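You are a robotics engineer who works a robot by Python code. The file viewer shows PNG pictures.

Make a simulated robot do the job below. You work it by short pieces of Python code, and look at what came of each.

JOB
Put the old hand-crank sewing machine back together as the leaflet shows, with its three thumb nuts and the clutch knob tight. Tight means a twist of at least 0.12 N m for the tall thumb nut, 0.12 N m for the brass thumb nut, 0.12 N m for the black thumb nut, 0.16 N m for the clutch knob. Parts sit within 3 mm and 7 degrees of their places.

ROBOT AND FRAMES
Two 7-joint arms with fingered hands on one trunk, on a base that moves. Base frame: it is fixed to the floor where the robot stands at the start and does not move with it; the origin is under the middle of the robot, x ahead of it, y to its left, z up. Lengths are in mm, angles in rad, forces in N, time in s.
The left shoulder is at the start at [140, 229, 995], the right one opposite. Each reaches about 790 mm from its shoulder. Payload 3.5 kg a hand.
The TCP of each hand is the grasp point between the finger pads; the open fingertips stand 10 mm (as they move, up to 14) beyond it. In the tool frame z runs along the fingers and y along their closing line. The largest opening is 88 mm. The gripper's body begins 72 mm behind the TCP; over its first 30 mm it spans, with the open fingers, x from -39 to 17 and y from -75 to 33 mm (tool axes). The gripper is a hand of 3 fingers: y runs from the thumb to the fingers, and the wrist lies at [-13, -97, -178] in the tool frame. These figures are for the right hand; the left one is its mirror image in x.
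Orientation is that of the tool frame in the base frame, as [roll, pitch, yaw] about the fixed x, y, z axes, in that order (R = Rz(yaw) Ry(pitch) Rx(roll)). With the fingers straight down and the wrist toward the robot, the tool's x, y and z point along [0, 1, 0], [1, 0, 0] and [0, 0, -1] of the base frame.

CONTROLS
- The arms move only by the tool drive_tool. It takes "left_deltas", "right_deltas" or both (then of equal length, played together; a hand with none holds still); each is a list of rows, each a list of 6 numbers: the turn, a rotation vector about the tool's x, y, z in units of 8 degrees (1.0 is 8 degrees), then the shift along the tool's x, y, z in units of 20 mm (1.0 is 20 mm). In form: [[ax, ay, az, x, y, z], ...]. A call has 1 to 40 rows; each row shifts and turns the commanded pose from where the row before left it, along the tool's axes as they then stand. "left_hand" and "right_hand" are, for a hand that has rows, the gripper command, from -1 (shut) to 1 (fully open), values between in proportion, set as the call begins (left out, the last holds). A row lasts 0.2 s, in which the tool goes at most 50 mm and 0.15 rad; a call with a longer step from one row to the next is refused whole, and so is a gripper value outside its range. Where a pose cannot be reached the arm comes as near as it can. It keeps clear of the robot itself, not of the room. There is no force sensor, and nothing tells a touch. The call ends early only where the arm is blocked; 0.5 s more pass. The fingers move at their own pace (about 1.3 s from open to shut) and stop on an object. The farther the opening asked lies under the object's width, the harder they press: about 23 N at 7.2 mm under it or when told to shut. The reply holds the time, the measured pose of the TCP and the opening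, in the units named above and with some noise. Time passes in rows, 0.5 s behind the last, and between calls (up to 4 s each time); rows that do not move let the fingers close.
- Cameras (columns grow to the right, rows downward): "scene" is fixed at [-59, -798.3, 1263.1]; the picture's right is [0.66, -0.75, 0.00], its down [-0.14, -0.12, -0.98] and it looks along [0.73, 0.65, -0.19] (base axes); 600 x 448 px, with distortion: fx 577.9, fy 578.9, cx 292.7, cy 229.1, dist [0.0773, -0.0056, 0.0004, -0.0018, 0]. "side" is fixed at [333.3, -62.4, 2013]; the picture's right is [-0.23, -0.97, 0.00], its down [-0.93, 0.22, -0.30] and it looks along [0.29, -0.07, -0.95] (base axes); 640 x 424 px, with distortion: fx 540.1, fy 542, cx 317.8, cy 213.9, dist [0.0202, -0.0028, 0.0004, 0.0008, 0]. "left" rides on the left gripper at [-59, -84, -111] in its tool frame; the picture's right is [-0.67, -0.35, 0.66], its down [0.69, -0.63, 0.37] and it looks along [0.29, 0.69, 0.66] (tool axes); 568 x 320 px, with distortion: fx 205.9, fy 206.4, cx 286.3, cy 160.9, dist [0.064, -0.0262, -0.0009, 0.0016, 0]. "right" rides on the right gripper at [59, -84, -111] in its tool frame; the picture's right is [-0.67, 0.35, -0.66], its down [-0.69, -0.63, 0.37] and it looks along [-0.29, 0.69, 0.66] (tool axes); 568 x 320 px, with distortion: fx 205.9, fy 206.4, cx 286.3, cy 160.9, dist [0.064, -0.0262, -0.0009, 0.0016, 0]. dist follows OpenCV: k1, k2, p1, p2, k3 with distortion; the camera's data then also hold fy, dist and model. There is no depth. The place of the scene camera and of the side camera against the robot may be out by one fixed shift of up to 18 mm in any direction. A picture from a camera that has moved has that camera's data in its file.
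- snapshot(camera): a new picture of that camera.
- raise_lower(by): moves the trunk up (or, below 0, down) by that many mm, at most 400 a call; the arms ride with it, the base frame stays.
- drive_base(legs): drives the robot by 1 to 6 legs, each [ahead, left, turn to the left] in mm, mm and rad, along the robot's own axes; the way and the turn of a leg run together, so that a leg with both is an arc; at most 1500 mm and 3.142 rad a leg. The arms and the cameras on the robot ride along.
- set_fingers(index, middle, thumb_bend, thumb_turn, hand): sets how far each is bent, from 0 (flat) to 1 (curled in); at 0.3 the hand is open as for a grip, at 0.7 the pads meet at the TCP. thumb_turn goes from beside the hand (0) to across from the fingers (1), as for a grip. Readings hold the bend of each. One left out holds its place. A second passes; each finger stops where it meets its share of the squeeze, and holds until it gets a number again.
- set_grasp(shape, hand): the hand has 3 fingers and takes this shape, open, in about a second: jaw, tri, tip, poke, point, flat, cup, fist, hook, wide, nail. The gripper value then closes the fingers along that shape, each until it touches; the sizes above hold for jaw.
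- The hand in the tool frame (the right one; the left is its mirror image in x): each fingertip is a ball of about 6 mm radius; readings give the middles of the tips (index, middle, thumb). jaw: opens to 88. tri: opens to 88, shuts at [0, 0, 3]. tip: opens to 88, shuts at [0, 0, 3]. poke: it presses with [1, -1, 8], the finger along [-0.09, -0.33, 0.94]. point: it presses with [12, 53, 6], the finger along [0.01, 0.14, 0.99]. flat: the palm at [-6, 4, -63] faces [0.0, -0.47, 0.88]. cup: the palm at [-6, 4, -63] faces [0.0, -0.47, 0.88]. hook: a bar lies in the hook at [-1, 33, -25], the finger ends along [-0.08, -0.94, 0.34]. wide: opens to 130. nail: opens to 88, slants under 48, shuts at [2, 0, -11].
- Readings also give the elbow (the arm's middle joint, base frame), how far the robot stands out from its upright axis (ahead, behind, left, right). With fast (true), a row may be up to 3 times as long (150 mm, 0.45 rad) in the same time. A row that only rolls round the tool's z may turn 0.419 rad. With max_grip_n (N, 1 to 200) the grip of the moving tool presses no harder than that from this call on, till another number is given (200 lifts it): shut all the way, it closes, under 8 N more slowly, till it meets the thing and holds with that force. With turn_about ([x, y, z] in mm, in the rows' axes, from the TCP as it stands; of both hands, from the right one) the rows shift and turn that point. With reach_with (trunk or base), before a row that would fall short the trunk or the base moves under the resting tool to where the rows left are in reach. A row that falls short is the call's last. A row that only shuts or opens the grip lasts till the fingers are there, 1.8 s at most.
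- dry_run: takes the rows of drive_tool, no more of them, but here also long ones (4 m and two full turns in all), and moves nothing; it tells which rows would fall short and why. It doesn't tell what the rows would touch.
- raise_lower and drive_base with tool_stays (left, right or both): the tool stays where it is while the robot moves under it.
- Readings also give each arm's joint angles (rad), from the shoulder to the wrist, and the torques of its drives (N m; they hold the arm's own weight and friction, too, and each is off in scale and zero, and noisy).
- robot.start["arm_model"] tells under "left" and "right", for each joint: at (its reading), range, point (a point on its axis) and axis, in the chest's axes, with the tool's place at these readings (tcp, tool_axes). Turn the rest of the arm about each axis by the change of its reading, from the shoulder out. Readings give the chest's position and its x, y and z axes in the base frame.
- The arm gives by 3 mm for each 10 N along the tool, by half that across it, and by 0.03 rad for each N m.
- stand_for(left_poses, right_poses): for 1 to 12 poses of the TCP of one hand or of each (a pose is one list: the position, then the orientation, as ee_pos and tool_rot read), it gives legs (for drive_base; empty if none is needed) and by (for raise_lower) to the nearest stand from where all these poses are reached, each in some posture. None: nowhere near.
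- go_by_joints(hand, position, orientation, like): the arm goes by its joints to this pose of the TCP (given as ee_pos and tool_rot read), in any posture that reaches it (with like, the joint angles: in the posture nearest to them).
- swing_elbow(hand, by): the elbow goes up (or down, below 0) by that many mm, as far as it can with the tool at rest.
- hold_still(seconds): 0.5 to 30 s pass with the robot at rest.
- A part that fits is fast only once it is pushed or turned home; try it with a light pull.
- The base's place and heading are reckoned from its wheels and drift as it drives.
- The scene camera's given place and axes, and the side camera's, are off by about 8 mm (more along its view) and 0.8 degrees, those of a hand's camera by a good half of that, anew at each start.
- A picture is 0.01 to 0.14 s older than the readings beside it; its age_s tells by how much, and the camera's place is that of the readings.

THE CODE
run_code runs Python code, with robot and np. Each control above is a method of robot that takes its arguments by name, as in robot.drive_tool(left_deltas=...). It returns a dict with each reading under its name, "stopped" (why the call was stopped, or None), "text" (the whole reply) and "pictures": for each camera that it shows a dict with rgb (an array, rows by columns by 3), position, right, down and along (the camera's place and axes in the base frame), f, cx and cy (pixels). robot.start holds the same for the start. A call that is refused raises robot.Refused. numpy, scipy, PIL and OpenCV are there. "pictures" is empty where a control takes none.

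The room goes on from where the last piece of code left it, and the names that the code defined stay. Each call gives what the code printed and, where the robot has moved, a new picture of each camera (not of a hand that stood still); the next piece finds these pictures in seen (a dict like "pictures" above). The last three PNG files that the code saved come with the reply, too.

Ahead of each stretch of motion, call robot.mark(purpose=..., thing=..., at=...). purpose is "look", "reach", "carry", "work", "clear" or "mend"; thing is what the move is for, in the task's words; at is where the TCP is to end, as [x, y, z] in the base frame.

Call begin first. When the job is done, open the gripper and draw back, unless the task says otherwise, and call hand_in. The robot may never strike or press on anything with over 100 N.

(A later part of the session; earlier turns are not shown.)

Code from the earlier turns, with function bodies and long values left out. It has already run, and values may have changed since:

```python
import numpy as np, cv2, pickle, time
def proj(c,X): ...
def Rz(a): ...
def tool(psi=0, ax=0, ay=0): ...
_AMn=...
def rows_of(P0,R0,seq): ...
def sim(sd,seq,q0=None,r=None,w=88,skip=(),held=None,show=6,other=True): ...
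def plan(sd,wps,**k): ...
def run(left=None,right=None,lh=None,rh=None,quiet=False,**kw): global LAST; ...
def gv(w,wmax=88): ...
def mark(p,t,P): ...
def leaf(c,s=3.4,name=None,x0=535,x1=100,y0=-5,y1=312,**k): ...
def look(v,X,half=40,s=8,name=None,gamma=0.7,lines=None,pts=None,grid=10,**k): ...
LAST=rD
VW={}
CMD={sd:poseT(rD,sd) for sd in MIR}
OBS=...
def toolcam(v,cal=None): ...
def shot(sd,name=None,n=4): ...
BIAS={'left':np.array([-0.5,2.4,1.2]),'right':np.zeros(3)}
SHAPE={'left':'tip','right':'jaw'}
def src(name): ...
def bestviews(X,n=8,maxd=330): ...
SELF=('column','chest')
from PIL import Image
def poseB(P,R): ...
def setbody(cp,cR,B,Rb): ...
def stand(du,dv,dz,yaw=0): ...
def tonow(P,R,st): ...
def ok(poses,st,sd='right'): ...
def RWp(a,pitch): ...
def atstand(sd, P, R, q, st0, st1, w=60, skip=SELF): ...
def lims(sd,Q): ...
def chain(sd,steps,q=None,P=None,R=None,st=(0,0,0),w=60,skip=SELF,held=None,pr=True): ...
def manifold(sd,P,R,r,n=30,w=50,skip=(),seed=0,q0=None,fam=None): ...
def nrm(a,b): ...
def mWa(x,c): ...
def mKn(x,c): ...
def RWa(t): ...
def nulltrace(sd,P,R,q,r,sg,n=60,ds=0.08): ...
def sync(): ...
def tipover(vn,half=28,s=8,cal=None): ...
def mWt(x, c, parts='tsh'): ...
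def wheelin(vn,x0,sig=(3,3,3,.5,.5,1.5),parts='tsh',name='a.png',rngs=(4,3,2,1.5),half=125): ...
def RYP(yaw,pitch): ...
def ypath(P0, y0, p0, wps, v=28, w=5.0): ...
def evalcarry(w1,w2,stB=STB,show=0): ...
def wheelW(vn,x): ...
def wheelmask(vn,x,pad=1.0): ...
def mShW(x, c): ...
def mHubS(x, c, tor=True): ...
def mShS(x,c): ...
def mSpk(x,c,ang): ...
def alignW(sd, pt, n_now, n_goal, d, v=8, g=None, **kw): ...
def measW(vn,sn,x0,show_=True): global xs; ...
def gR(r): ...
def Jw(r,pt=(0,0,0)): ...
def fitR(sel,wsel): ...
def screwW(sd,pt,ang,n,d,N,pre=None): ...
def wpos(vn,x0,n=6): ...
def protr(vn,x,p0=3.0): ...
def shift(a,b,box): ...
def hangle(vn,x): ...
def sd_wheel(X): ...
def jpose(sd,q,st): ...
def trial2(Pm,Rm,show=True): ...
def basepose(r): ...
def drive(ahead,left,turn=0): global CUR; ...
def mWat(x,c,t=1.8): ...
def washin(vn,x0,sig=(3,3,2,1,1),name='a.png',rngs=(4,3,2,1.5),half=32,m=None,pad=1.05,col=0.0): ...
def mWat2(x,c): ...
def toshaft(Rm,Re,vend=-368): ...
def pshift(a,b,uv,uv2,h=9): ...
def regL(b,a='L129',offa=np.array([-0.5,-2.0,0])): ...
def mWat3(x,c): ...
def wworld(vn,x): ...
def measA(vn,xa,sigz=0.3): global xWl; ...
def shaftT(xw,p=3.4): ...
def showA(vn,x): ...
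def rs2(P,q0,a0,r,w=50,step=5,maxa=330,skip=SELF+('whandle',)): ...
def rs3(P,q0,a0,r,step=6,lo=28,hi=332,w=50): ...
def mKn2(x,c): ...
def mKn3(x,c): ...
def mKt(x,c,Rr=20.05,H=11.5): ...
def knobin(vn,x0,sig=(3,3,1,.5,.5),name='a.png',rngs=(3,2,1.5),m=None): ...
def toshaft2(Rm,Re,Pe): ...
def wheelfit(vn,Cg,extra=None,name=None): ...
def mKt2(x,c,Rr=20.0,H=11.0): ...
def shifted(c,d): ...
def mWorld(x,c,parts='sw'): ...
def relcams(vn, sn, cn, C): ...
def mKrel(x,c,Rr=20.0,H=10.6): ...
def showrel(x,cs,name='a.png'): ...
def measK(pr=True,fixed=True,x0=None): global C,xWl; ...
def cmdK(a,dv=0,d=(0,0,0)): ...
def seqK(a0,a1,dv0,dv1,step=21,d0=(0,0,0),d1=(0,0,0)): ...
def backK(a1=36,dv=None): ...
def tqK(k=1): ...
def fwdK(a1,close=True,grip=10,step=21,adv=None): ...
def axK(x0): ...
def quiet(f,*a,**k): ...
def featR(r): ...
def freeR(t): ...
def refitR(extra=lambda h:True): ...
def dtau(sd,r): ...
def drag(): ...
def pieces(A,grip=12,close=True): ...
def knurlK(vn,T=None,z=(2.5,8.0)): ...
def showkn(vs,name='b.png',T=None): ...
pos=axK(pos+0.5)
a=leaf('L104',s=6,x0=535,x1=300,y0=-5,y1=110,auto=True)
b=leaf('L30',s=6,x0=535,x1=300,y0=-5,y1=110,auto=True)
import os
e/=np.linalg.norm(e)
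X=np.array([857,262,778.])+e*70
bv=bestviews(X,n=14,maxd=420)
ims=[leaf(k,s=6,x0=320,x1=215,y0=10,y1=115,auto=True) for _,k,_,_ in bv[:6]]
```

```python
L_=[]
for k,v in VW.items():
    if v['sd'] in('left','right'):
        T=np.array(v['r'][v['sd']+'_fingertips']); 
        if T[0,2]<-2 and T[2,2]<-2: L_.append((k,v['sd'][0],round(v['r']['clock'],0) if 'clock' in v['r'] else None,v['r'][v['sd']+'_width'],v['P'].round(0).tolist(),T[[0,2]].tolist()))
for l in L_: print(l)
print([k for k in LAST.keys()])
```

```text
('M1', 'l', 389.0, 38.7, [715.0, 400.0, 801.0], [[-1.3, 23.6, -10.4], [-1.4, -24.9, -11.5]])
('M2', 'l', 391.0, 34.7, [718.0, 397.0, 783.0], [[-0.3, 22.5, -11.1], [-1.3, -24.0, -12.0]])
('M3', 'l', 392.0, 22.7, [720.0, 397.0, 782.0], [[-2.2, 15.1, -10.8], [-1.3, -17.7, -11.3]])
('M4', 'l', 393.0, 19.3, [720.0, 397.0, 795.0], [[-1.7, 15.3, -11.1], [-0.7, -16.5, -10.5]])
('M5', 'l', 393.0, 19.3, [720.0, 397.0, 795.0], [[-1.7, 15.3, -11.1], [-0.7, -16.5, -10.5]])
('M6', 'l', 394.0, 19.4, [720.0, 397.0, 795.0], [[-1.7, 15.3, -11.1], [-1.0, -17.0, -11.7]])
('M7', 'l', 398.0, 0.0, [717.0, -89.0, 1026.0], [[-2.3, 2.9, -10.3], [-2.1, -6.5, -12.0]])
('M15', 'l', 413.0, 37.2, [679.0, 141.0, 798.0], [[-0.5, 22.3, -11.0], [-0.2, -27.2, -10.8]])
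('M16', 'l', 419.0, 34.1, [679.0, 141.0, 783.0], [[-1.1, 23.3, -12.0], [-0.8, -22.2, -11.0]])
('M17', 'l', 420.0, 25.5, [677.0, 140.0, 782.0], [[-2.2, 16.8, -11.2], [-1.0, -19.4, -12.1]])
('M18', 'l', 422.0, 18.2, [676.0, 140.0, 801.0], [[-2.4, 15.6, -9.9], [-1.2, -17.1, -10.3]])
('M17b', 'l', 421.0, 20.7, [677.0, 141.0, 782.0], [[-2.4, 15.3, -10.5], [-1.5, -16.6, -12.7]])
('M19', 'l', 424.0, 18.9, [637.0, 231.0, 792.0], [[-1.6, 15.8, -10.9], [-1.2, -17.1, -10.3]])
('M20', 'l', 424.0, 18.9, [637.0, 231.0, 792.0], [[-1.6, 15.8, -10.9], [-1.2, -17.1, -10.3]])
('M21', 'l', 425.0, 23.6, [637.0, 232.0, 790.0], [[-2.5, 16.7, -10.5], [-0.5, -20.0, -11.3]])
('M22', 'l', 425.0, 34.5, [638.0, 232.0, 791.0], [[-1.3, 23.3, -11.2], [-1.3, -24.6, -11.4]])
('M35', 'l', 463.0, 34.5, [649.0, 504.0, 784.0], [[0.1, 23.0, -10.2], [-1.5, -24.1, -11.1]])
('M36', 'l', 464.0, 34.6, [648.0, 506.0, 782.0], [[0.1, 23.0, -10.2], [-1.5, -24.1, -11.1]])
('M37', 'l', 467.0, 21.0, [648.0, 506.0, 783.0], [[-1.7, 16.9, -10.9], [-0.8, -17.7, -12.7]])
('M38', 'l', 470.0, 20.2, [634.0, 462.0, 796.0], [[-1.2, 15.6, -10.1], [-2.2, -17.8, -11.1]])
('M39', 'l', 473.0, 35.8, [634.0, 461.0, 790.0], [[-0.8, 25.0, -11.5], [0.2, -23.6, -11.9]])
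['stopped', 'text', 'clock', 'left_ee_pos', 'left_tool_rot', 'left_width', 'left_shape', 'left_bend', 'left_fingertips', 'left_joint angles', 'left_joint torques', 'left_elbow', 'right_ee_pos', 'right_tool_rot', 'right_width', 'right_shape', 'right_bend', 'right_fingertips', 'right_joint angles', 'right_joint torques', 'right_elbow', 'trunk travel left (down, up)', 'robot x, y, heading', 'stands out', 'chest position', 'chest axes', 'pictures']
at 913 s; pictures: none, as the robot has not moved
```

```python
ims=[]
for k in ['M2','M3','M4','M6','M16','M17','M18','M19','M36','M37','M38','M39']:
    c=toolcam(k); p=np.round(proj(c,np.array([0,0,-9.]))).astype(int)
    im=c['f32'][p[1]-32:p[1]+32,p[0]-40:p[0]+40]; im=cv2.resize(im,None,fx=6,fy=6,interpolation=cv2.INTER_CUBIC); im=(255*(np.clip(im,0,255)/255)**0.7).astype(np.uint8).copy(); cv2.putText(im,k,(5,20),0,0.7,(0,255,255),2); ims.append(im)
Image.fromarray(np.vstack([np.hstack(ims[i:i+4]) for i in (0,4,8)])).save('a.png')
ims=[]
for k,X in [('R40',(747.4,493,790)),('R41',(747.4,493,790)),('R42',(747.4,493,790))]:
    ims.append(look(k,np.array(X),30,10,grid=0))
print([type(i) for i in ims])
Image.fromarray(np.hstack([np.array(i) for i in ims])).save('b.png')
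```

```text
[<class 'numpy.ndarray'>, <class 'numpy.ndarray'>, <class 'numpy.ndarray'>]
at 913 s; pictures: a.png, b.png
```

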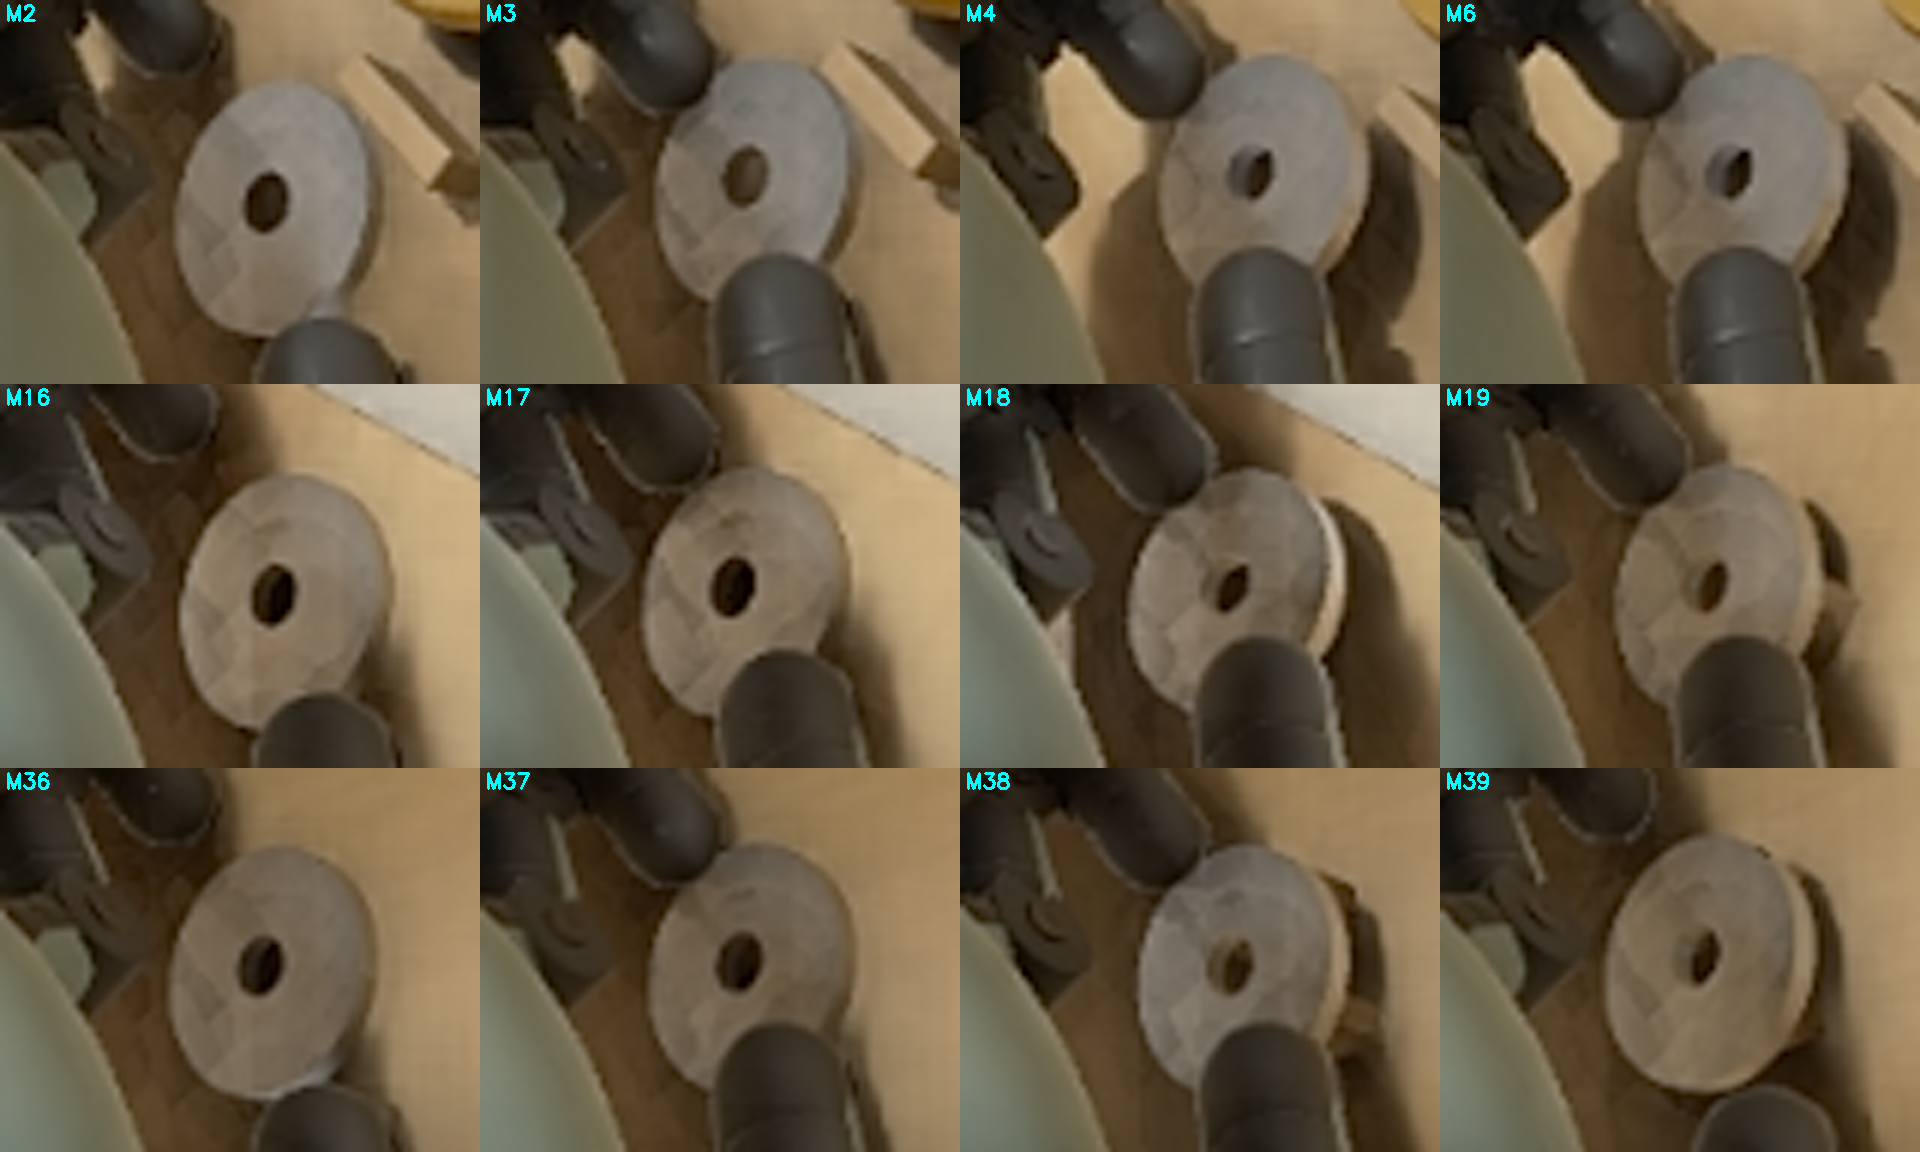

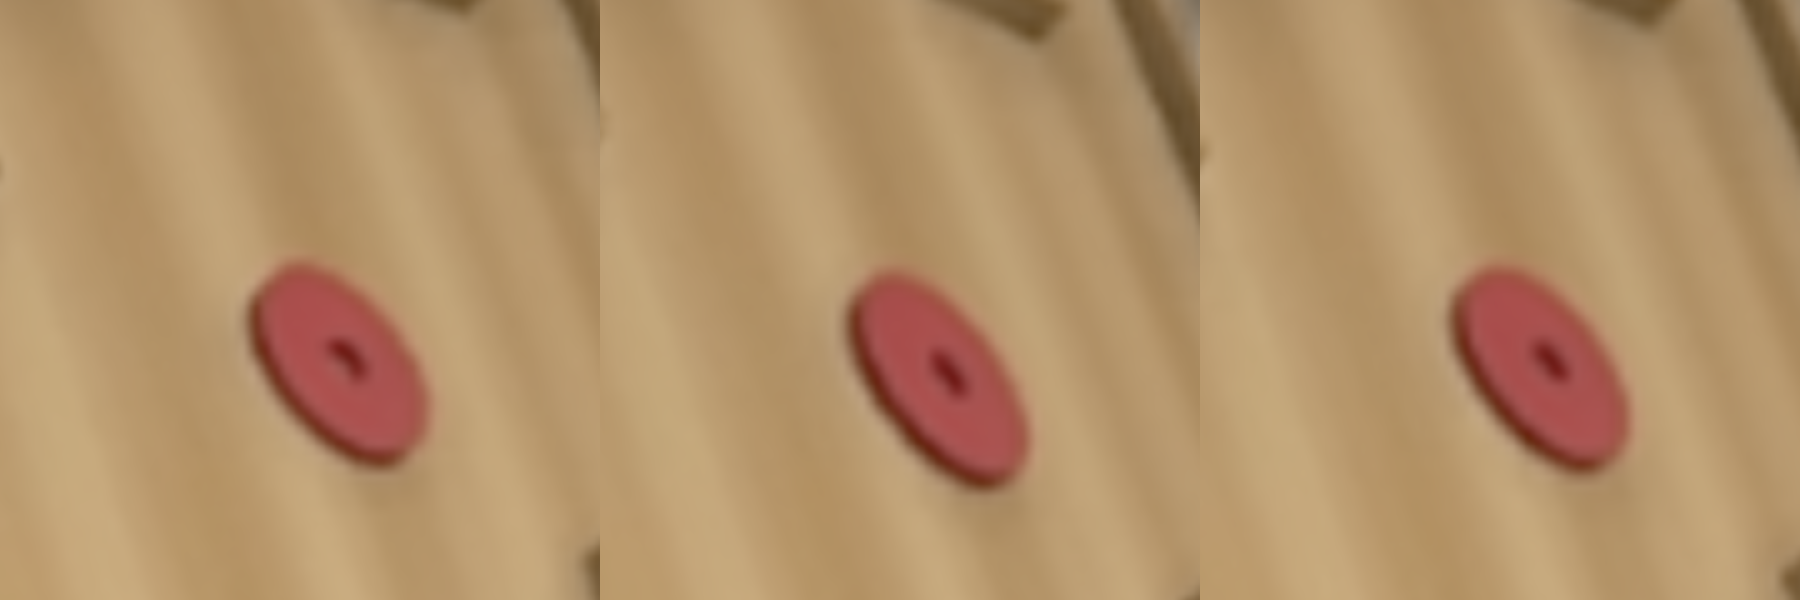

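```python
keep=dict(CMD)
print(CMD['left'][0].round(),LAST['left_joint angles'],_AMn['left']['rng'].round(2).tolist())
BO=np.array([784.5,-226.2,1065.5])
SK=SELF+('pin','stand','felt','spool','boss') if isinstance(SELF,tuple) else list(SELF)+['pin','stand','felt','spool','boss']
for st in [(-5,-203,-100),(-5,-120,-100)]:
  for psi in (-90,-60):
    print('=====',st,psi)
    steps=([st] if st!=(-5,-203,-100) else [])+[[((830,150,1060),tool((psi-90)/2)),((804,298,900),tool(psi)),((804,298,836),tool(psi))],
       [((800,290,950),tool(psi)),((780,50,1190),tool((psi-90)/2)),(BO+[0,0,80],tool(-90)),(BO+[0,0,30],tool(-90))],
       [(BO+[0,0,100],tool(-90)),((770,50,1160),tool((psi-90)/2)),((749,486,860),tool(psi)),((749,486,783),tool(psi))]]
    chain('left',steps,st=(-5,-203,-100),skip=SK)
sync(); CMD.update(keep)
```

```text
[ 893.  -41. 1110.] [1.948, 1.023, -1.192, 1.108, -1.475, 1.859, 1.642] [[-1.15, 2.97], [-0.4, 2.57], [-2.57, 2.57], [0.03, 2.51], [-2.86, 2.86], [-2.86, 2.86], [-3.0, 3.0]]
===== (-5, -203, -100) -90
left 18 rows ikerr 0.2 q [ 1.23  1.48 -1.32  1.06 -1.18  1.69  0.76] elbow [ 548.  330. 1093.] | tips/table 39@17, tips/lip 43@17, fingers/table 45@17, fingers/lip 48@17
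     lims [1.02 0.98 1.25 1.03 1.39 0.93 1.4 ] maxstep 0.09 chest 284
left 28 rows ikerr 0.0 q [ 1.96  0.74 -1.07  1.49 -1.57  1.49  2.4 ] elbow [ 688.  120. 1182.] | tips/pillar 28@27, fingers/pillar 34@27, tips/marm 34@27, fingers/marm 40@27
     lims [0.89 0.92 1.25 1.03 1.29 0.71 0.6 ] maxstep 0.10 chest 191
left 33 rows ikerr 38.4 q [ 1.09  1.27 -1.55  0.21 -1.19  2.13 -0.06] elbow [ 569.  311. 1029.] | tips/table -14@32, fingers/table -8@32, fingers/riser1 23@32, tips/riser1 25@31
     lims [0.86 0.84 0.66 0.17 1.04 0.04 0.63] maxstep 0.55 chest 278
===== (-5, -203, -100) -60
left 18 rows ikerr 0.2 q [ 1.11  1.66 -1.28  1.36 -0.92  1.14  1.4 ] elbow [ 501.  349. 1117.] | tips/lip 34@17, fingers/lip 39@17, tips/table 39@17, tips/chock1 40@17
     lims [1.02 0.82 1.29 1.04 1.39 1.01 1.28] maxstep 0.10 chest 292
left 28 rows ikerr 0.0 q [ 1.93  0.73 -1.03  1.49 -1.62  1.53  2.4 ] elbow [ 691.  118. 1174.] | tips/pillar 28@27, fingers/pillar 34@27, tips/marm 34@27, fingers/marm 40@27
     lims [0.91 0.76 1.29 0.95 1.24 0.93 0.6 ] maxstep 0.10 chest 192
left 33 rows ikerr 15.0 q [ 1.01  1.33 -1.52  0.26 -0.81  1.85  0.49] elbow [ 548.  324. 1029.] | tips/table -14@32, fingers/table -8@32, fingers/peg 29@32, tips/peg 31@31
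     lims [0.88 0.7  1.04 0.06 1.26 0.66 0.62] maxstep 0.22 chest 283
===== (-5, -120, -100) -90
  stand (-5, -120, -100) [ 893.   42. 1110.] [ 1.96  0.95 -1.2   1.03 -1.48  1.86  1.6 ] elb [ 667.  260. 1192.] [(88, ('tips', 'head')), (88, ('wrist', 'wallB'))]
left 15 rows ikerr 0.2 q [ 1.2   1.5  -1.23  1.38 -1.17  1.45  1.11] elbow [ 542.  416. 1096.] | tips/table 39@14, tips/lip 43@14, fingers/table 45@14, fingers/lip 48@14
     lims [1.03 0.98 1.34 1.01 1.39 1.02 1.33] maxstep 0.14 chest 285
left 28 rows ikerr 0.2 q [ 2.04  0.49 -1.1   1.25 -1.61  1.46  2.42] elbow [ 692.  124. 1188.] | tips/pillar 28@27, fingers/pillar 34@27, tips/marm 34@27, fingers/marm 40@27
     lims [0.81 0.88 1.34 0.99 1.26 0.91 0.58] maxstep 0.10 chest 165
left 33 rows ikerr 0.1 q [ 1.06  1.37 -1.35  0.59 -1.23  1.96  0.25] elbow [ 551.  409. 1050.] | tips/table -14@32, fingers/table -8@32, fingers/riser1 23@32, tips/riser1 25@31
     lims [0.77 0.79 1.21 0.56 1.27 0.76 0.61] maxstep 0.13 chest 284
===== (-5, -120, -100) -60
  stand (-5, -120, -100) [ 893.   42. 1110.] [ 1.96  0.95 -1.2   1.03 -1.48  1.86  1.6 ] elb [ 667.  260. 1192.] [(88, ('tips', 'head')), (88, ('wrist', 'wallB'))]
left 15 rows ikerr 0.2 q [ 1.1   1.65 -1.2   1.64 -1.06  0.93  1.76] elbow [ 502.  432. 1117.] | tips/lip 34@14, fingers/lip 39@14, tips/table 39@14, tips/chock1 40@14
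     lims [1.04 0.83 1.36 0.84 1.39 1.04 1.01] maxstep 0.17 chest 292
left 28 rows ikerr 0.0 q [ 2.03  0.48 -1.07  1.25 -1.65  1.49  2.42] elbow [ 693.  123. 1183.] | tips/pillar 28@27, fingers/pillar 34@27, tips/marm 34@27, fingers/marm 40@27
     lims [0.82 0.78 1.37 0.81 1.21 1.06 0.56] maxstep 0.11 chest 166
left 33 rows ikerr 0.2 q [ 0.94  1.61 -1.37  1.   -0.72  1.35  0.89] elbow [ 496.  436. 1090.] | tips/table -14@32, fingers/table -8@32, fingers/peg 29@32, tips/peg 31@31
     lims [0.79 0.64 1.2  0.77 1.23 1.12 0.51] maxstep 0.12 chest 296
base [ 296.5 -167.8    0. ] head -3.00 chest [ 342.2 -177.1 1082.6] pitch 13.1
left [ 893.3  -45.5 1111.4] [ 1.95  1.02 -1.19  1.11 -1.48  1.86  1.64] [ 666.  182. 1194.] 40.3
right [ 784.3 -346.6 1020.9] [ 1.38  1.09 -1.08  1.3  -0.94  2.2  -0.95] [ 605. -622. 1064.] 31.9
at 913 s; pictures: none, as the robot has not moved
```

```python
keep=dict(CMD)
st=(-5,-203,-100)
for psi in (-50,-40,-30,-20):
    print('=====',psi, ok([(np.array([749,486,783.]),tool(psi))],st,'left'))
    steps=[[(BO+[0,0,100],tool(-90))],[((770,50,1160),tool((psi-90)/2)),((749,486,860),tool(psi)),((749,486,783),tool(psi))]]
    chain('left',steps,st=st,skip=SK)
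sync(); CMD.update(keep)
for psi in (-60,-50,-40,-30):
    print(psi,robot.stand_for(left_poses=[poseB(np.array([749,486,783.]),tool(psi))])['text'][:200])
```

```text
===== -50 False
left 9 rows ikerr 0.1 q [ 2.12  0.72 -1.09  1.32 -1.5   1.62  2.3 ] elbow [ 675.  103. 1226.] | tips/nut6 62@2, fingers/nut6 65@2, tips/wheel 66@7, fingers/wheel 71@7
     lims [0.85 1.13 1.38 1.04 1.36 1.03 0.7 ] maxstep 0.11 chest 176
left 31 rows ikerr 5.0 q [ 0.98  1.27 -1.45  0.14 -0.82  1.84  0.61] elbow [ 554.  317. 1015.] | tips/table -14@30, fingers/table -8@30, fingers/peg 23@30, tips/peg 25@29
     lims [0.86 0.65 1.1  0.1  1.36 1.02 0.64] maxstep 0.15 chest 280
===== -40 False
left 9 rows ikerr 0.1 q [ 2.12  0.72 -1.09  1.32 -1.5   1.62  2.3 ] elbow [ 675.  103. 1226.] | tips/nut6 62@2, fingers/nut6 65@2, tips/wheel 66@7, fingers/wheel 71@7
     lims [0.85 1.13 1.38 1.04 1.36 1.03 0.7 ] maxstep 0.11 chest 176
left 31 rows ikerr 0.1 q [ 0.96  1.48 -1.54  0.55 -0.52  1.45  0.92] elbow [ 518.  343. 1057.] | tips/table -14@30, fingers/table -8@30, fingers/peg 18@30, tips/peg 20@29
     lims [0.86 0.6  1.01 0.51 1.36 1.14 0.59] maxstep 0.10 chest 292
===== -30 False
left 9 rows ikerr 0.1 q [ 2.12  0.72 -1.09  1.32 -1.5   1.62  2.3 ] elbow [ 675.  103. 1226.] | tips/nut6 62@2, fingers/nut6 65@2, tips/wheel 66@7, fingers/wheel 71@7
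     lims [0.85 1.13 1.38 1.04 1.36 1.03 0.7 ] maxstep 0.11 chest 176
left 31 rows ikerr 0.0 q [ 1.02  1.59 -1.67  0.78 -0.32  1.17  1.12] elbow [ 501.  351. 1086.] | tips/table -14@30, fingers/table -8@30, fingers/peg 14@30, tips/peg 16@29
     lims [0.86 0.56 0.9  0.74 1.36 1.19 0.53] maxstep 0.10 chest 295
===== -20 False
left 9 rows ikerr 0.1 q [ 2.12  0.72 -1.09  1.32 -1.5   1.62  2.3 ] elbow [ 675.  103. 1226.] | tips/nut6 62@2, fingers/nut6 65@2, tips/wheel 66@7, fingers/wheel 71@7
     lims [0.85 1.13 1.38 1.04 1.36 1.03 0.7 ] maxstep 0.11 chest 176
left 31 rows ikerr 0.0 q [ 1.1   1.67 -1.78  0.95 -0.18  0.93  1.29] elbow [ 489.  354. 1107.] | tips/table -14@30, fingers/table -8@30, fingers/peg 12@30, tips/peg 14@29
     lims [0.86 0.52 0.78 0.7  1.35 1.22 0.45] maxstep 0.11 chest 296
base [ 296.5 -167.8    0. ] head -3.00 chest [ 342.2 -177.1 1082.6] pitch 13.1
left [ 893.3  -45.5 1111.4] [ 1.95  1.02 -1.19  1.11 -1.48  1.86  1.64] [ 666.  182. 1194.] 40.3
right [ 784.3 -346.6 1020.9] [ 1.38  1.09 -1.08  1.3  -0.94  2.2  -0.95] [ 605. -622. 1064.] 31.9
-60 legs: [[75.0, 150.0, 0.0]]
by: 0.0
-50 legs: [[75.0, 75.0, 0.0]]
by: -100.0
-40 legs: [[0.0, 150.0, 0.0]]
by: 0.0
-30 legs: [[0.0, 75.0, 0.0]]
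by: -100.0
at 913 s; pictures: scene, side
```

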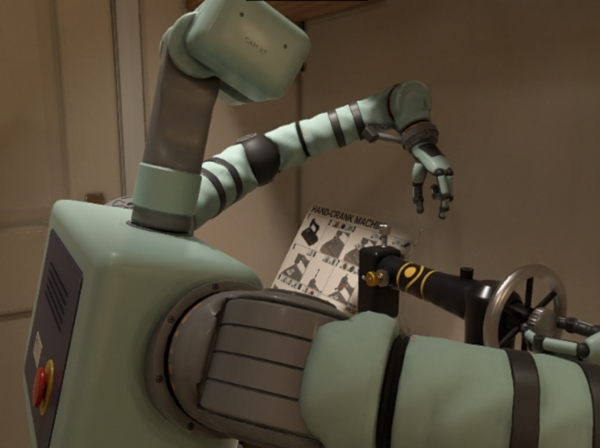

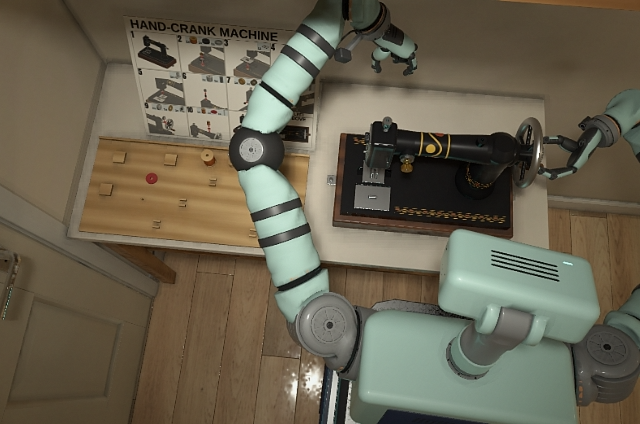

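```python
keep=dict(CMD)
poses=[(np.array([749,486,783.]),tool(-50)),(np.array([804,298,836.]),tool(-70)),(BO+[0,0,110],tool(-90)),(BO+[0,0,-5],tool(-90)),(np.array([806,353,815.]),tool(-70))]
for dv in (-100,-70,-40):
    st=(-5+(dv+203)*0.052,dv,-100)
    print(st,[ok([p],st,'left') for p in poses])
sync(); CMD.update(keep)
Pr,Rr=CMD['right']; print(Pr.round(1),Rr.round(2))
st0=(-5,-203,-100); st1=(2,-70,-100)
for a,Pe in ((83,(650,-520,1010)),(83,(660,-540,1000)),(120,(650,-520,1010))):
    print('---',a,Pe)
    Re=cmdK(a)[1]
    chain('right',[[(Pr+[0,-45,0],Rr),(Pe,Re)],st1],st=st0,skip=tuple(SELF)+('wheel',),w=55)
sync(); CMD.update(keep)
```

```text
(0.35599999999999987, -100, -100) [False, True, False, False, False]
(1.9159999999999995, -70, -100) [False, True, False, False, True]
(3.475999999999999, -40, -100) [True, True, False, False, True]
base [ 296.5 -167.8    0. ] head -3.00 chest [ 342.2 -177.1 1082.6] pitch 13.1
left [ 893.3  -45.5 1111.4] [ 1.95  1.02 -1.19  1.11 -1.48  1.86  1.64] [ 666.  182. 1194.] 40.3
right [ 784.3 -346.6 1020.9] [ 1.38  1.09 -1.08  1.3  -0.94  2.2  -0.95] [ 605. -622. 1064.] 31.9
[ 785.7 -346.1 1023. ] [[ 0.12 -0.99 -0.01]
 [ 0.01 -0.    1.  ]
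 [-0.99 -0.12  0.01]]
--- 83 (650, -520, 1010)
right 9 rows ikerr 0.4 q [ 1.41  1.69 -1.56  1.54 -1.33  2.83 -1.88] elbow [ 480. -691. 1142.] | tips/whandle 44@0, fingers/whandle 44@0, tips/pillar 50@0, tips/marm 52@0
     lims [1.54 0.87 1.01 0.97 1.53 0.03 1.12] maxstep 0.22 chest 288
  stand (2, -70, -100) [ 657. -387. 1010.] [ 1.41  1.69 -1.56  1.54 -1.33  2.83 -1.88] elb [ 487. -558. 1142.] [(92, ('fingers', 'whandle')), (92, ('tips', 'whandle'))]
--- 83 (660, -540, 1000)
right 10 rows ikerr 10.3 q [ 2.04  1.58 -2.45  1.45 -1.28  2.83 -2.18] elbow [ 512. -668. 1184.] | tips/whandle 44@0, fingers/whandle 44@0, tips/pillar 48@0, tips/marm 51@0
     lims [0.93 0.98 0.12 1.06 1.58 0.03 0.82] maxstep 0.33 chest 269
  stand (2, -70, -100) [ 667. -407. 1000.] [ 2.04  1.58 -2.45  1.45 -1.28  2.83 -2.18] elb [ 519. -535. 1184.] [(83, ('tips', 'whandle')), (85, ('fingers', 'whandle'))]
--- 120 (650, -520, 1010)
right 9 rows ikerr 6.4 q [ 0.42  1.2  -0.11  1.48 -1.27  2.83 -0.62] elbow [ 452. -683.  971.] | tips/whandle 44@0, fingers/whandle 44@0, tips/pillar 50@0, tips/marm 53@0
     lims [1.58 1.28 1.42 1.04 1.59 0.03 1.68] maxstep 0.27 chest 284
  stand (2, -70, -100) [ 657. -387. 1010.] [ 0.42  1.2  -0.11  1.48 -1.27  2.83 -0.62] elb [ 459. -550.  971.] [(88, ('fingers', 'whandle')), (88, ('tips', 'whandle'))]
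base [ 296.5 -167.8    0. ] head -3.00 chest [ 342.2 -177.1 1082.6] pitch 13.1
left [ 893.3  -45.5 1111.4] [ 1.95  1.02 -1.19  1.11 -1.48  1.86  1.64] [ 666.  182. 1194.] 40.3
right [ 784.3 -346.6 1020.9] [ 1.38  1.09 -1.08  1.3  -0.94  2.2  -0.95] [ 605. -622. 1064.] 31.9
at 913 s; pictures: scene, side
```

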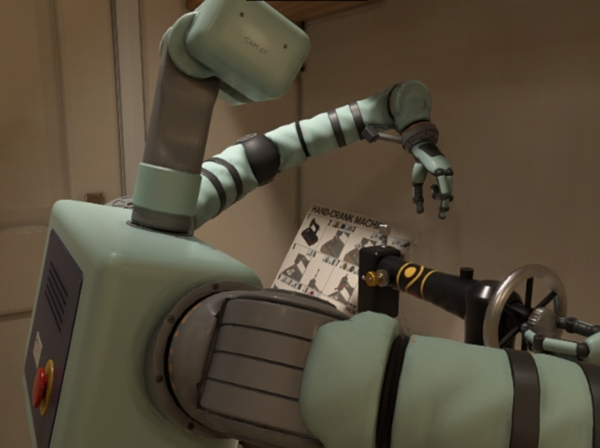

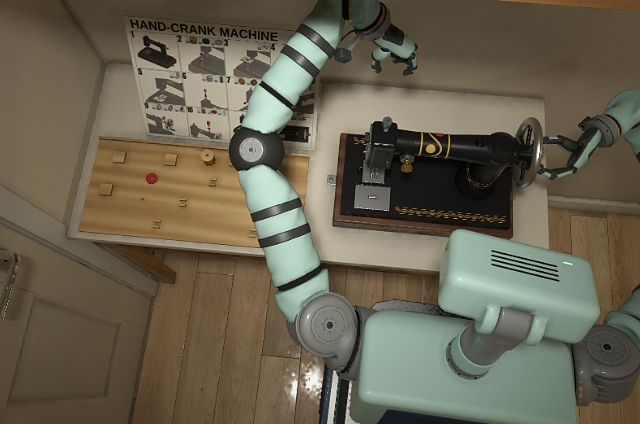

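```python
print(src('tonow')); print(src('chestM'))
for psi in (-120,-105,-90,-75,-60):
    print(psi,[robot.stand_for(left_poses=[poseB(BO+[0,dvv,h],tool(psi))])['text'][:60].replace('\n',' ') for dvv,h in ((0,60),(-60,60),(-130,60),(-130,0))])
for dvv in (0,-70,-130,-160):
    s_=plan('left',[(BO+[0,dvv+60,130],tool(-90)),(BO+[0,dvv,110],tool(-90)),(BO+[0,dvv,0],tool(-90))])
    print(dvv,robot.dry_run(left_deltas=rows_of(*CMD['left'],s_))['text'][:400])
```

```text
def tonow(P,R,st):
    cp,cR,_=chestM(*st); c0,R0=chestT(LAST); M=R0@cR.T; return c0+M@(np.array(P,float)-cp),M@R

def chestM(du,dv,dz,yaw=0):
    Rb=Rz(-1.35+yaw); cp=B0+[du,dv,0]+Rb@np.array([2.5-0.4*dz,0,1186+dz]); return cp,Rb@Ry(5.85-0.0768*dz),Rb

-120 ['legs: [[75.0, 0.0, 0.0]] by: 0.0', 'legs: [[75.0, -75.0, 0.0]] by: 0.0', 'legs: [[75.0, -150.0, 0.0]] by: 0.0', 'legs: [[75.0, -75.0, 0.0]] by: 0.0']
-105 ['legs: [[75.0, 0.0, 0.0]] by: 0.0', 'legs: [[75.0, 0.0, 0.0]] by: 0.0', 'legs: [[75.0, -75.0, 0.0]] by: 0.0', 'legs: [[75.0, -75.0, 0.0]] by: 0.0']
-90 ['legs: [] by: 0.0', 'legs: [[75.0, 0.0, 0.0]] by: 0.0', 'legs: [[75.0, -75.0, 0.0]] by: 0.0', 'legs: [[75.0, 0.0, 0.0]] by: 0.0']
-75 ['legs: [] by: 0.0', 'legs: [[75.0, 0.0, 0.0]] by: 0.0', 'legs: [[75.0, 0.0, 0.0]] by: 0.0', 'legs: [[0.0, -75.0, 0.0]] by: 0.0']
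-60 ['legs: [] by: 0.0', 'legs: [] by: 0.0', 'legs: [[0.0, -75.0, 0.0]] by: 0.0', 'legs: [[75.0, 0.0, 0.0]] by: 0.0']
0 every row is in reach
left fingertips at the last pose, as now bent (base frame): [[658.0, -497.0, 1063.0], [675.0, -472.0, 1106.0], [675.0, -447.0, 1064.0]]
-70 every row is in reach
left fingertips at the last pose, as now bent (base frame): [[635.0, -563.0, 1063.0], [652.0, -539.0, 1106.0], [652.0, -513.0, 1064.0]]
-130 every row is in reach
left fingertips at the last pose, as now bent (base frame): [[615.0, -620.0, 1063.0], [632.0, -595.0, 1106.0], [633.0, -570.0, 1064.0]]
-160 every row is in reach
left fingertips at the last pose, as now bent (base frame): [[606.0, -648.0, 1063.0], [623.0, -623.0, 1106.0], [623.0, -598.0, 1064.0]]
at 913 s; pictures: scene, side
```

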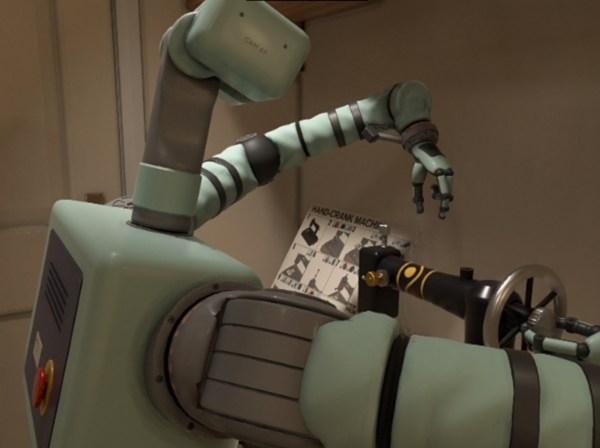

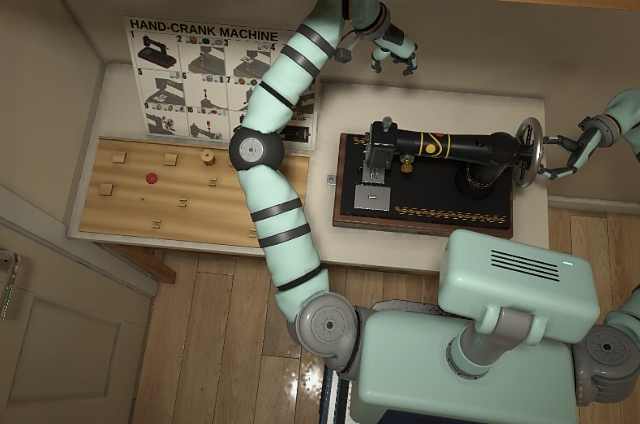

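```python
for psi in (-45,-35,-25):
  for ex in (0,20,40):
    s_=plan('left',[((790,150,1080),tool((psi-90)/2)),((749+ex*.6,486+ex*.8,860),tool(psi)),((749+ex*.6,486+ex*.8,778),tool(psi))],v=45,w=0.14)
    print(psi,ex,robot.dry_run(left_deltas=rows_of(*CMD['left'],s_))['text'].split('\nleft fingertips')[0][:300])
print(OBS['peg'],OBS['felt'],OBS['spool'],OBS['pin'],OBS['stand'],OBS['lip'],[ (k,OBS[k]) for k in OBS if k.startswith('chock') or k.startswith('riser')])
```

```text
-45 0 every row is in reach
-45 20 left hand would fall short: row 17, 18, 19 (row 17: the arm is stretched; short by 30.0 mm and 0.035 rad; the last pose is in reach with the trunk moved by -50.0 mm; with reach_with the robot looks for a place from which the rows are in reach)
-45 40 left hand would fall short: row 15, 16, 18, 19 (row 15: the arm is stretched; short by 25.0 mm and 0.017 rad; the last pose is in reach with the trunk moved by -150.0 mm; with reach_with the robot looks for a place from which the rows are in reach)
-35 0 every row is in reach
-35 20 every row is in reach
-35 40 left hand would fall short: row 16, 18, 19 (row 16: the arm is stretched; short by 17.0 mm and 0.017 rad; the last pose is in reach with the trunk moved by -100.0 mm; with reach_with the robot looks for a place from which the rows are in reach)
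-25 0 every row is in reach
-25 20 every row is in reach
-25 40 left hand would fall short: row 20 (row 20: the arm is stretched; short by 17.0 mm and 0.0 rad; the last pose is in reach with the trunk moved by -50.0 mm; with reach_with the robot looks for a place from which the rows are in reach)
<function cylobs.<locals>.<lambda> at 0x7fdd88dab740> <function cylobs.<locals>.<lambda> at 0x7fdd88dab420> <function cylobs.<locals>.<lambda> at 0x7fdd88f66fc0> <function cylobs.<locals>.<lambda> at 0x7fdd88c8ede0> <function cylobs.<locals>.<lambda> at 0x7fdd88dab9c0> <function boxobs.<locals>.<lambda> at 0x7fdd88bb7060> [('chock1', <function boxobs.<locals>.<lambda> at 0x7fdd88f66c00>), ('chock2', <function boxobs.<locals>.<lambda> at 0x7fdd88f66ca0>), ('chock3', <function boxobs.<locals>.<lambda> at 0x7fdd88f66ac0>), ('chock4', <function boxobs.<locals>.<lambda> at 0x7fdd88f66a20>), ('riser1', <function boxobs.<locals>.<lambda> at 0x7fdd88efcb80>)]
at 913 s; pictures: scene, side
```

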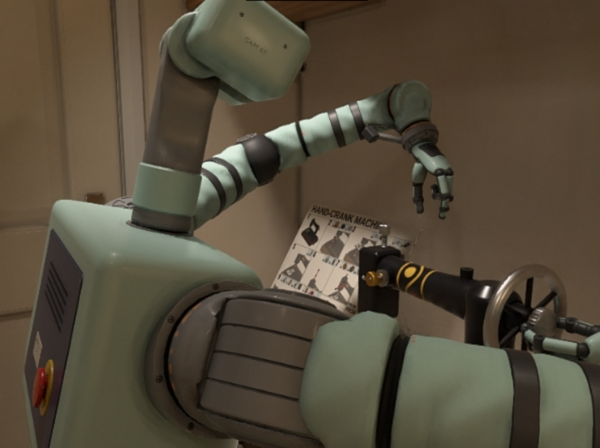

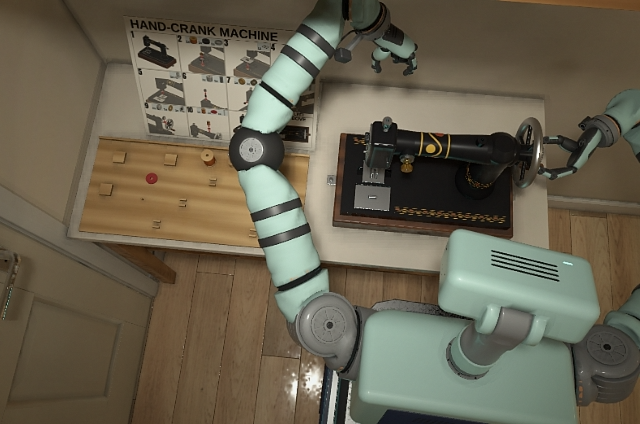

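```python
Pr,Rr=CMD['right']
wR=[(Pr+[0,-50,0],Rr),((745,-450,1010),Rz(-18)@Rr)]
sR=[CMD['right']]*2+plan('right',[(np.array(p,float),r) for p,r in wR],v=14,w=0.06)
q,wo,Q=sim('right',sR,w=55,skip=tuple(SELF),show=5); print(lims('right',Q))
PN=np.array([802.6,304.9,849.3])+[1.0,-7,0]
print(BIAS,SHAPE)
wL=[((850,60,1105),tool(-88)),((812,240,985),tool(-78)),(PN+[0,0,32],tool(-75))]
sL=plan('left',[(np.array(p,float)-BIAS['left'],r) for p,r in wL],v=32)
q,wo,Q=sim('left',sL,w=40,skip=tuple(SELF),show=5); print(lims('left',Q),len(sL),len(sR))
print(robot.dry_run(left_deltas=rows_of(*CMD['left'],sL))['text'][:100],robot.dry_run(right_deltas=rows_of(*CMD['right'],sR))['text'][:100])
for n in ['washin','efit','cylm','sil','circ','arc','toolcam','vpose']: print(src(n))
```

```text
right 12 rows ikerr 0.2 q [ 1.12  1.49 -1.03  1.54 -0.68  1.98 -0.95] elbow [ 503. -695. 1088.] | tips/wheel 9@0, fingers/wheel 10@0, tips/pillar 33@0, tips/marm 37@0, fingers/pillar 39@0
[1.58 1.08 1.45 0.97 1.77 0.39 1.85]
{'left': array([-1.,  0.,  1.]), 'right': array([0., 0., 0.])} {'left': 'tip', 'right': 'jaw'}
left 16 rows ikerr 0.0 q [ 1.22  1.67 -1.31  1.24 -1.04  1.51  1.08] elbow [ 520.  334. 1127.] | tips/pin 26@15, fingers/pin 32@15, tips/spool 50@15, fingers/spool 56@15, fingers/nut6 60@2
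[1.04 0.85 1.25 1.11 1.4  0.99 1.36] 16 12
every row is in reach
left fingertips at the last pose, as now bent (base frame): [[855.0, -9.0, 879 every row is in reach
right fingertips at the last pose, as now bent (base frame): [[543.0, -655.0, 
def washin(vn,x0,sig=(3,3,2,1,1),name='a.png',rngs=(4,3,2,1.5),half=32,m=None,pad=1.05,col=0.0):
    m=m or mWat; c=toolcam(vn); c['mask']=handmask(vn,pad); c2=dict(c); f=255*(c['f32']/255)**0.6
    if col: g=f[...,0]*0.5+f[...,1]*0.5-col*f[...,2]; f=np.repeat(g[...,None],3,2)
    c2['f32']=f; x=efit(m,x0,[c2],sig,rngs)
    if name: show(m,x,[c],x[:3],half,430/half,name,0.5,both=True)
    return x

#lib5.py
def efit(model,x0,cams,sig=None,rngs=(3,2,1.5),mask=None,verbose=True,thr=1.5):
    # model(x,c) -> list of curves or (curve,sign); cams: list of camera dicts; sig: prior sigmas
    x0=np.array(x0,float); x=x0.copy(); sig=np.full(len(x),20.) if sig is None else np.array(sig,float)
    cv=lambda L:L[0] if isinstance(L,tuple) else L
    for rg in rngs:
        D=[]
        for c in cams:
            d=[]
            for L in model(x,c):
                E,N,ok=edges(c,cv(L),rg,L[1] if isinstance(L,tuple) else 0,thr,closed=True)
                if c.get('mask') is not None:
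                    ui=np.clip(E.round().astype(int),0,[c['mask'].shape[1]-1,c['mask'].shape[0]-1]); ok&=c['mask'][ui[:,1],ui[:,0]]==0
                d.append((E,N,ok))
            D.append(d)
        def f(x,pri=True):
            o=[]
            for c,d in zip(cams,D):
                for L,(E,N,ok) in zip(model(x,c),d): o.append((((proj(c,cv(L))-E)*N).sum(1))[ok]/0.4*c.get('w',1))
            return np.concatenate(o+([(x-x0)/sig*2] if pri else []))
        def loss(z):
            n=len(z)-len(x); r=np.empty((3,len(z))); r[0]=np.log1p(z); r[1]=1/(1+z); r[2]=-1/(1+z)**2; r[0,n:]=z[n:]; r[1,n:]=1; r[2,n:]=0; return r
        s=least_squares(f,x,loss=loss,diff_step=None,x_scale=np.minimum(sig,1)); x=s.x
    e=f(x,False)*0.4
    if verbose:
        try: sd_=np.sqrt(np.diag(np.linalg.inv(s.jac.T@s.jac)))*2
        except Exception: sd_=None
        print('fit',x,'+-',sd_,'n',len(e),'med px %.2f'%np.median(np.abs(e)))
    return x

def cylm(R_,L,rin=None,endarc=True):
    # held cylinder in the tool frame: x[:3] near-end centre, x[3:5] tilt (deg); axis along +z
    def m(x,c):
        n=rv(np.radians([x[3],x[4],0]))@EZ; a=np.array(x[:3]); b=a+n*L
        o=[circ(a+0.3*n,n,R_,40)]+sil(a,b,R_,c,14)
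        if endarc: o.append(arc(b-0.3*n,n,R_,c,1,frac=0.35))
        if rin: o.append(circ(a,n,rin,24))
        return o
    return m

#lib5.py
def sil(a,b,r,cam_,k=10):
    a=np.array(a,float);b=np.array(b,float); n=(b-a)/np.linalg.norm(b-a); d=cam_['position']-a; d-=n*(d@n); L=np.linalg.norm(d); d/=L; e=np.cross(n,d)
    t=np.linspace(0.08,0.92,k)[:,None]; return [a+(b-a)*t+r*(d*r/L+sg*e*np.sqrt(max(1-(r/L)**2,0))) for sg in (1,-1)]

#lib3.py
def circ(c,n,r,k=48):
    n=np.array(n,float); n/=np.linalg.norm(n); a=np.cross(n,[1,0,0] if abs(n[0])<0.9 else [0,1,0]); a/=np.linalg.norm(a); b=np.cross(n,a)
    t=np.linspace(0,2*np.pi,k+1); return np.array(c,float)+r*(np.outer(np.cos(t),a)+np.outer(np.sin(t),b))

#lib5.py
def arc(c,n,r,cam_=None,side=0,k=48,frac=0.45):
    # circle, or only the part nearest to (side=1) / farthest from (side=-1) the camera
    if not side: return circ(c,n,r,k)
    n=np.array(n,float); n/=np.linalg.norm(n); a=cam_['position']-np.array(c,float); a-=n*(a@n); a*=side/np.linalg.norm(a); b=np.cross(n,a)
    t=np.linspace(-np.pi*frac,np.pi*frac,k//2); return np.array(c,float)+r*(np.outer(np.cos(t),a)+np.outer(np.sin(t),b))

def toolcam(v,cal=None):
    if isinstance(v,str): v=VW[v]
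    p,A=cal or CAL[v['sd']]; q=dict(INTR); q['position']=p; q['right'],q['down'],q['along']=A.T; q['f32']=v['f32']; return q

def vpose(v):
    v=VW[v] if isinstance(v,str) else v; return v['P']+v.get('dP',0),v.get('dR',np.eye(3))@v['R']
at 913 s; pictures: scene, side
```

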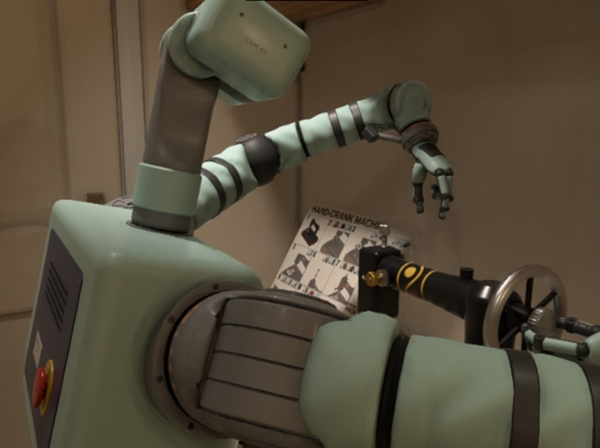

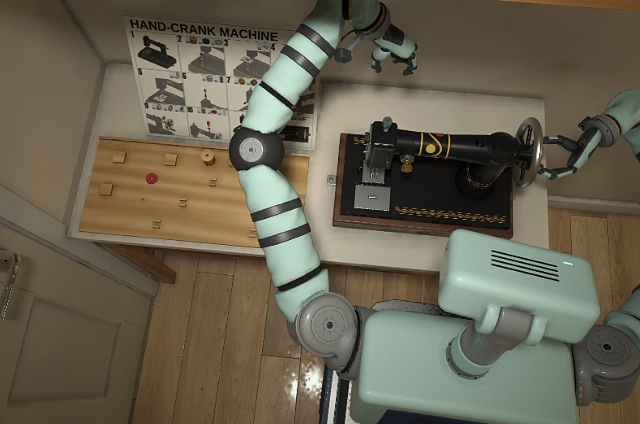

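```python
shot('left','U0',n=8)
mark('clear','clutch knob',np.array([745,-450,1010.]))
r=quiet(run,right=sR,rh=gv(55),max_grip_n=60)
assert not r['stopped']
pos=axK(pos+0.05)
shot('right','K5',n=8)
mark('reach','spool pin',PN+[0,0,-8])
r=quiet(run,left=sL,lh=gv(24),max_grip_n=60)
shot('left','U1',n=10)
look('U1',PN+[0,0,-20],60,8,'a.png',grid=0,pts={'top':PN,'st':PN+[0,0,-45.3]})
```

```text
U0 ee-cmd [-0.2 -4.7  1.4] cam-cmd [-1.2 -3.8  0.5] rot [ 0.26  0.11 -0.12]
right P [ 742.1 -449.7 1008.9] err [-2.9  0.3 -1.1] rot [ 0.1 -0.3 -0.2] w 55.6 q [ 1.15  1.53 -1.08  1.57 -0.65  1.97 -0.97] elb [ 497. -694. 1091.] stop None
C46 knob at -25.62
K5 ee-cmd [-2.9  0.3 -1.1] cam-cmd [-0.7 -2.3  0.3] rot [ 0.19 -0.29 -0.2 ]
left P [802.3 293.2 882.9] err [-2.3 -4.7  2.6] rot [ 0.   0.1 -0. ] w 24.1 q [ 1.23  1.71 -1.3   1.29 -1.03  1.49  1.11] elb [ 511.  339. 1131.] stop None
U1 ee-cmd [-2.3 -4.7  2.6] cam-cmd [-4.3 -4.1  2.3] rot [0.09 0.24 0.05]
at 921 s; pictures: scene, right, left, side, a.png
```

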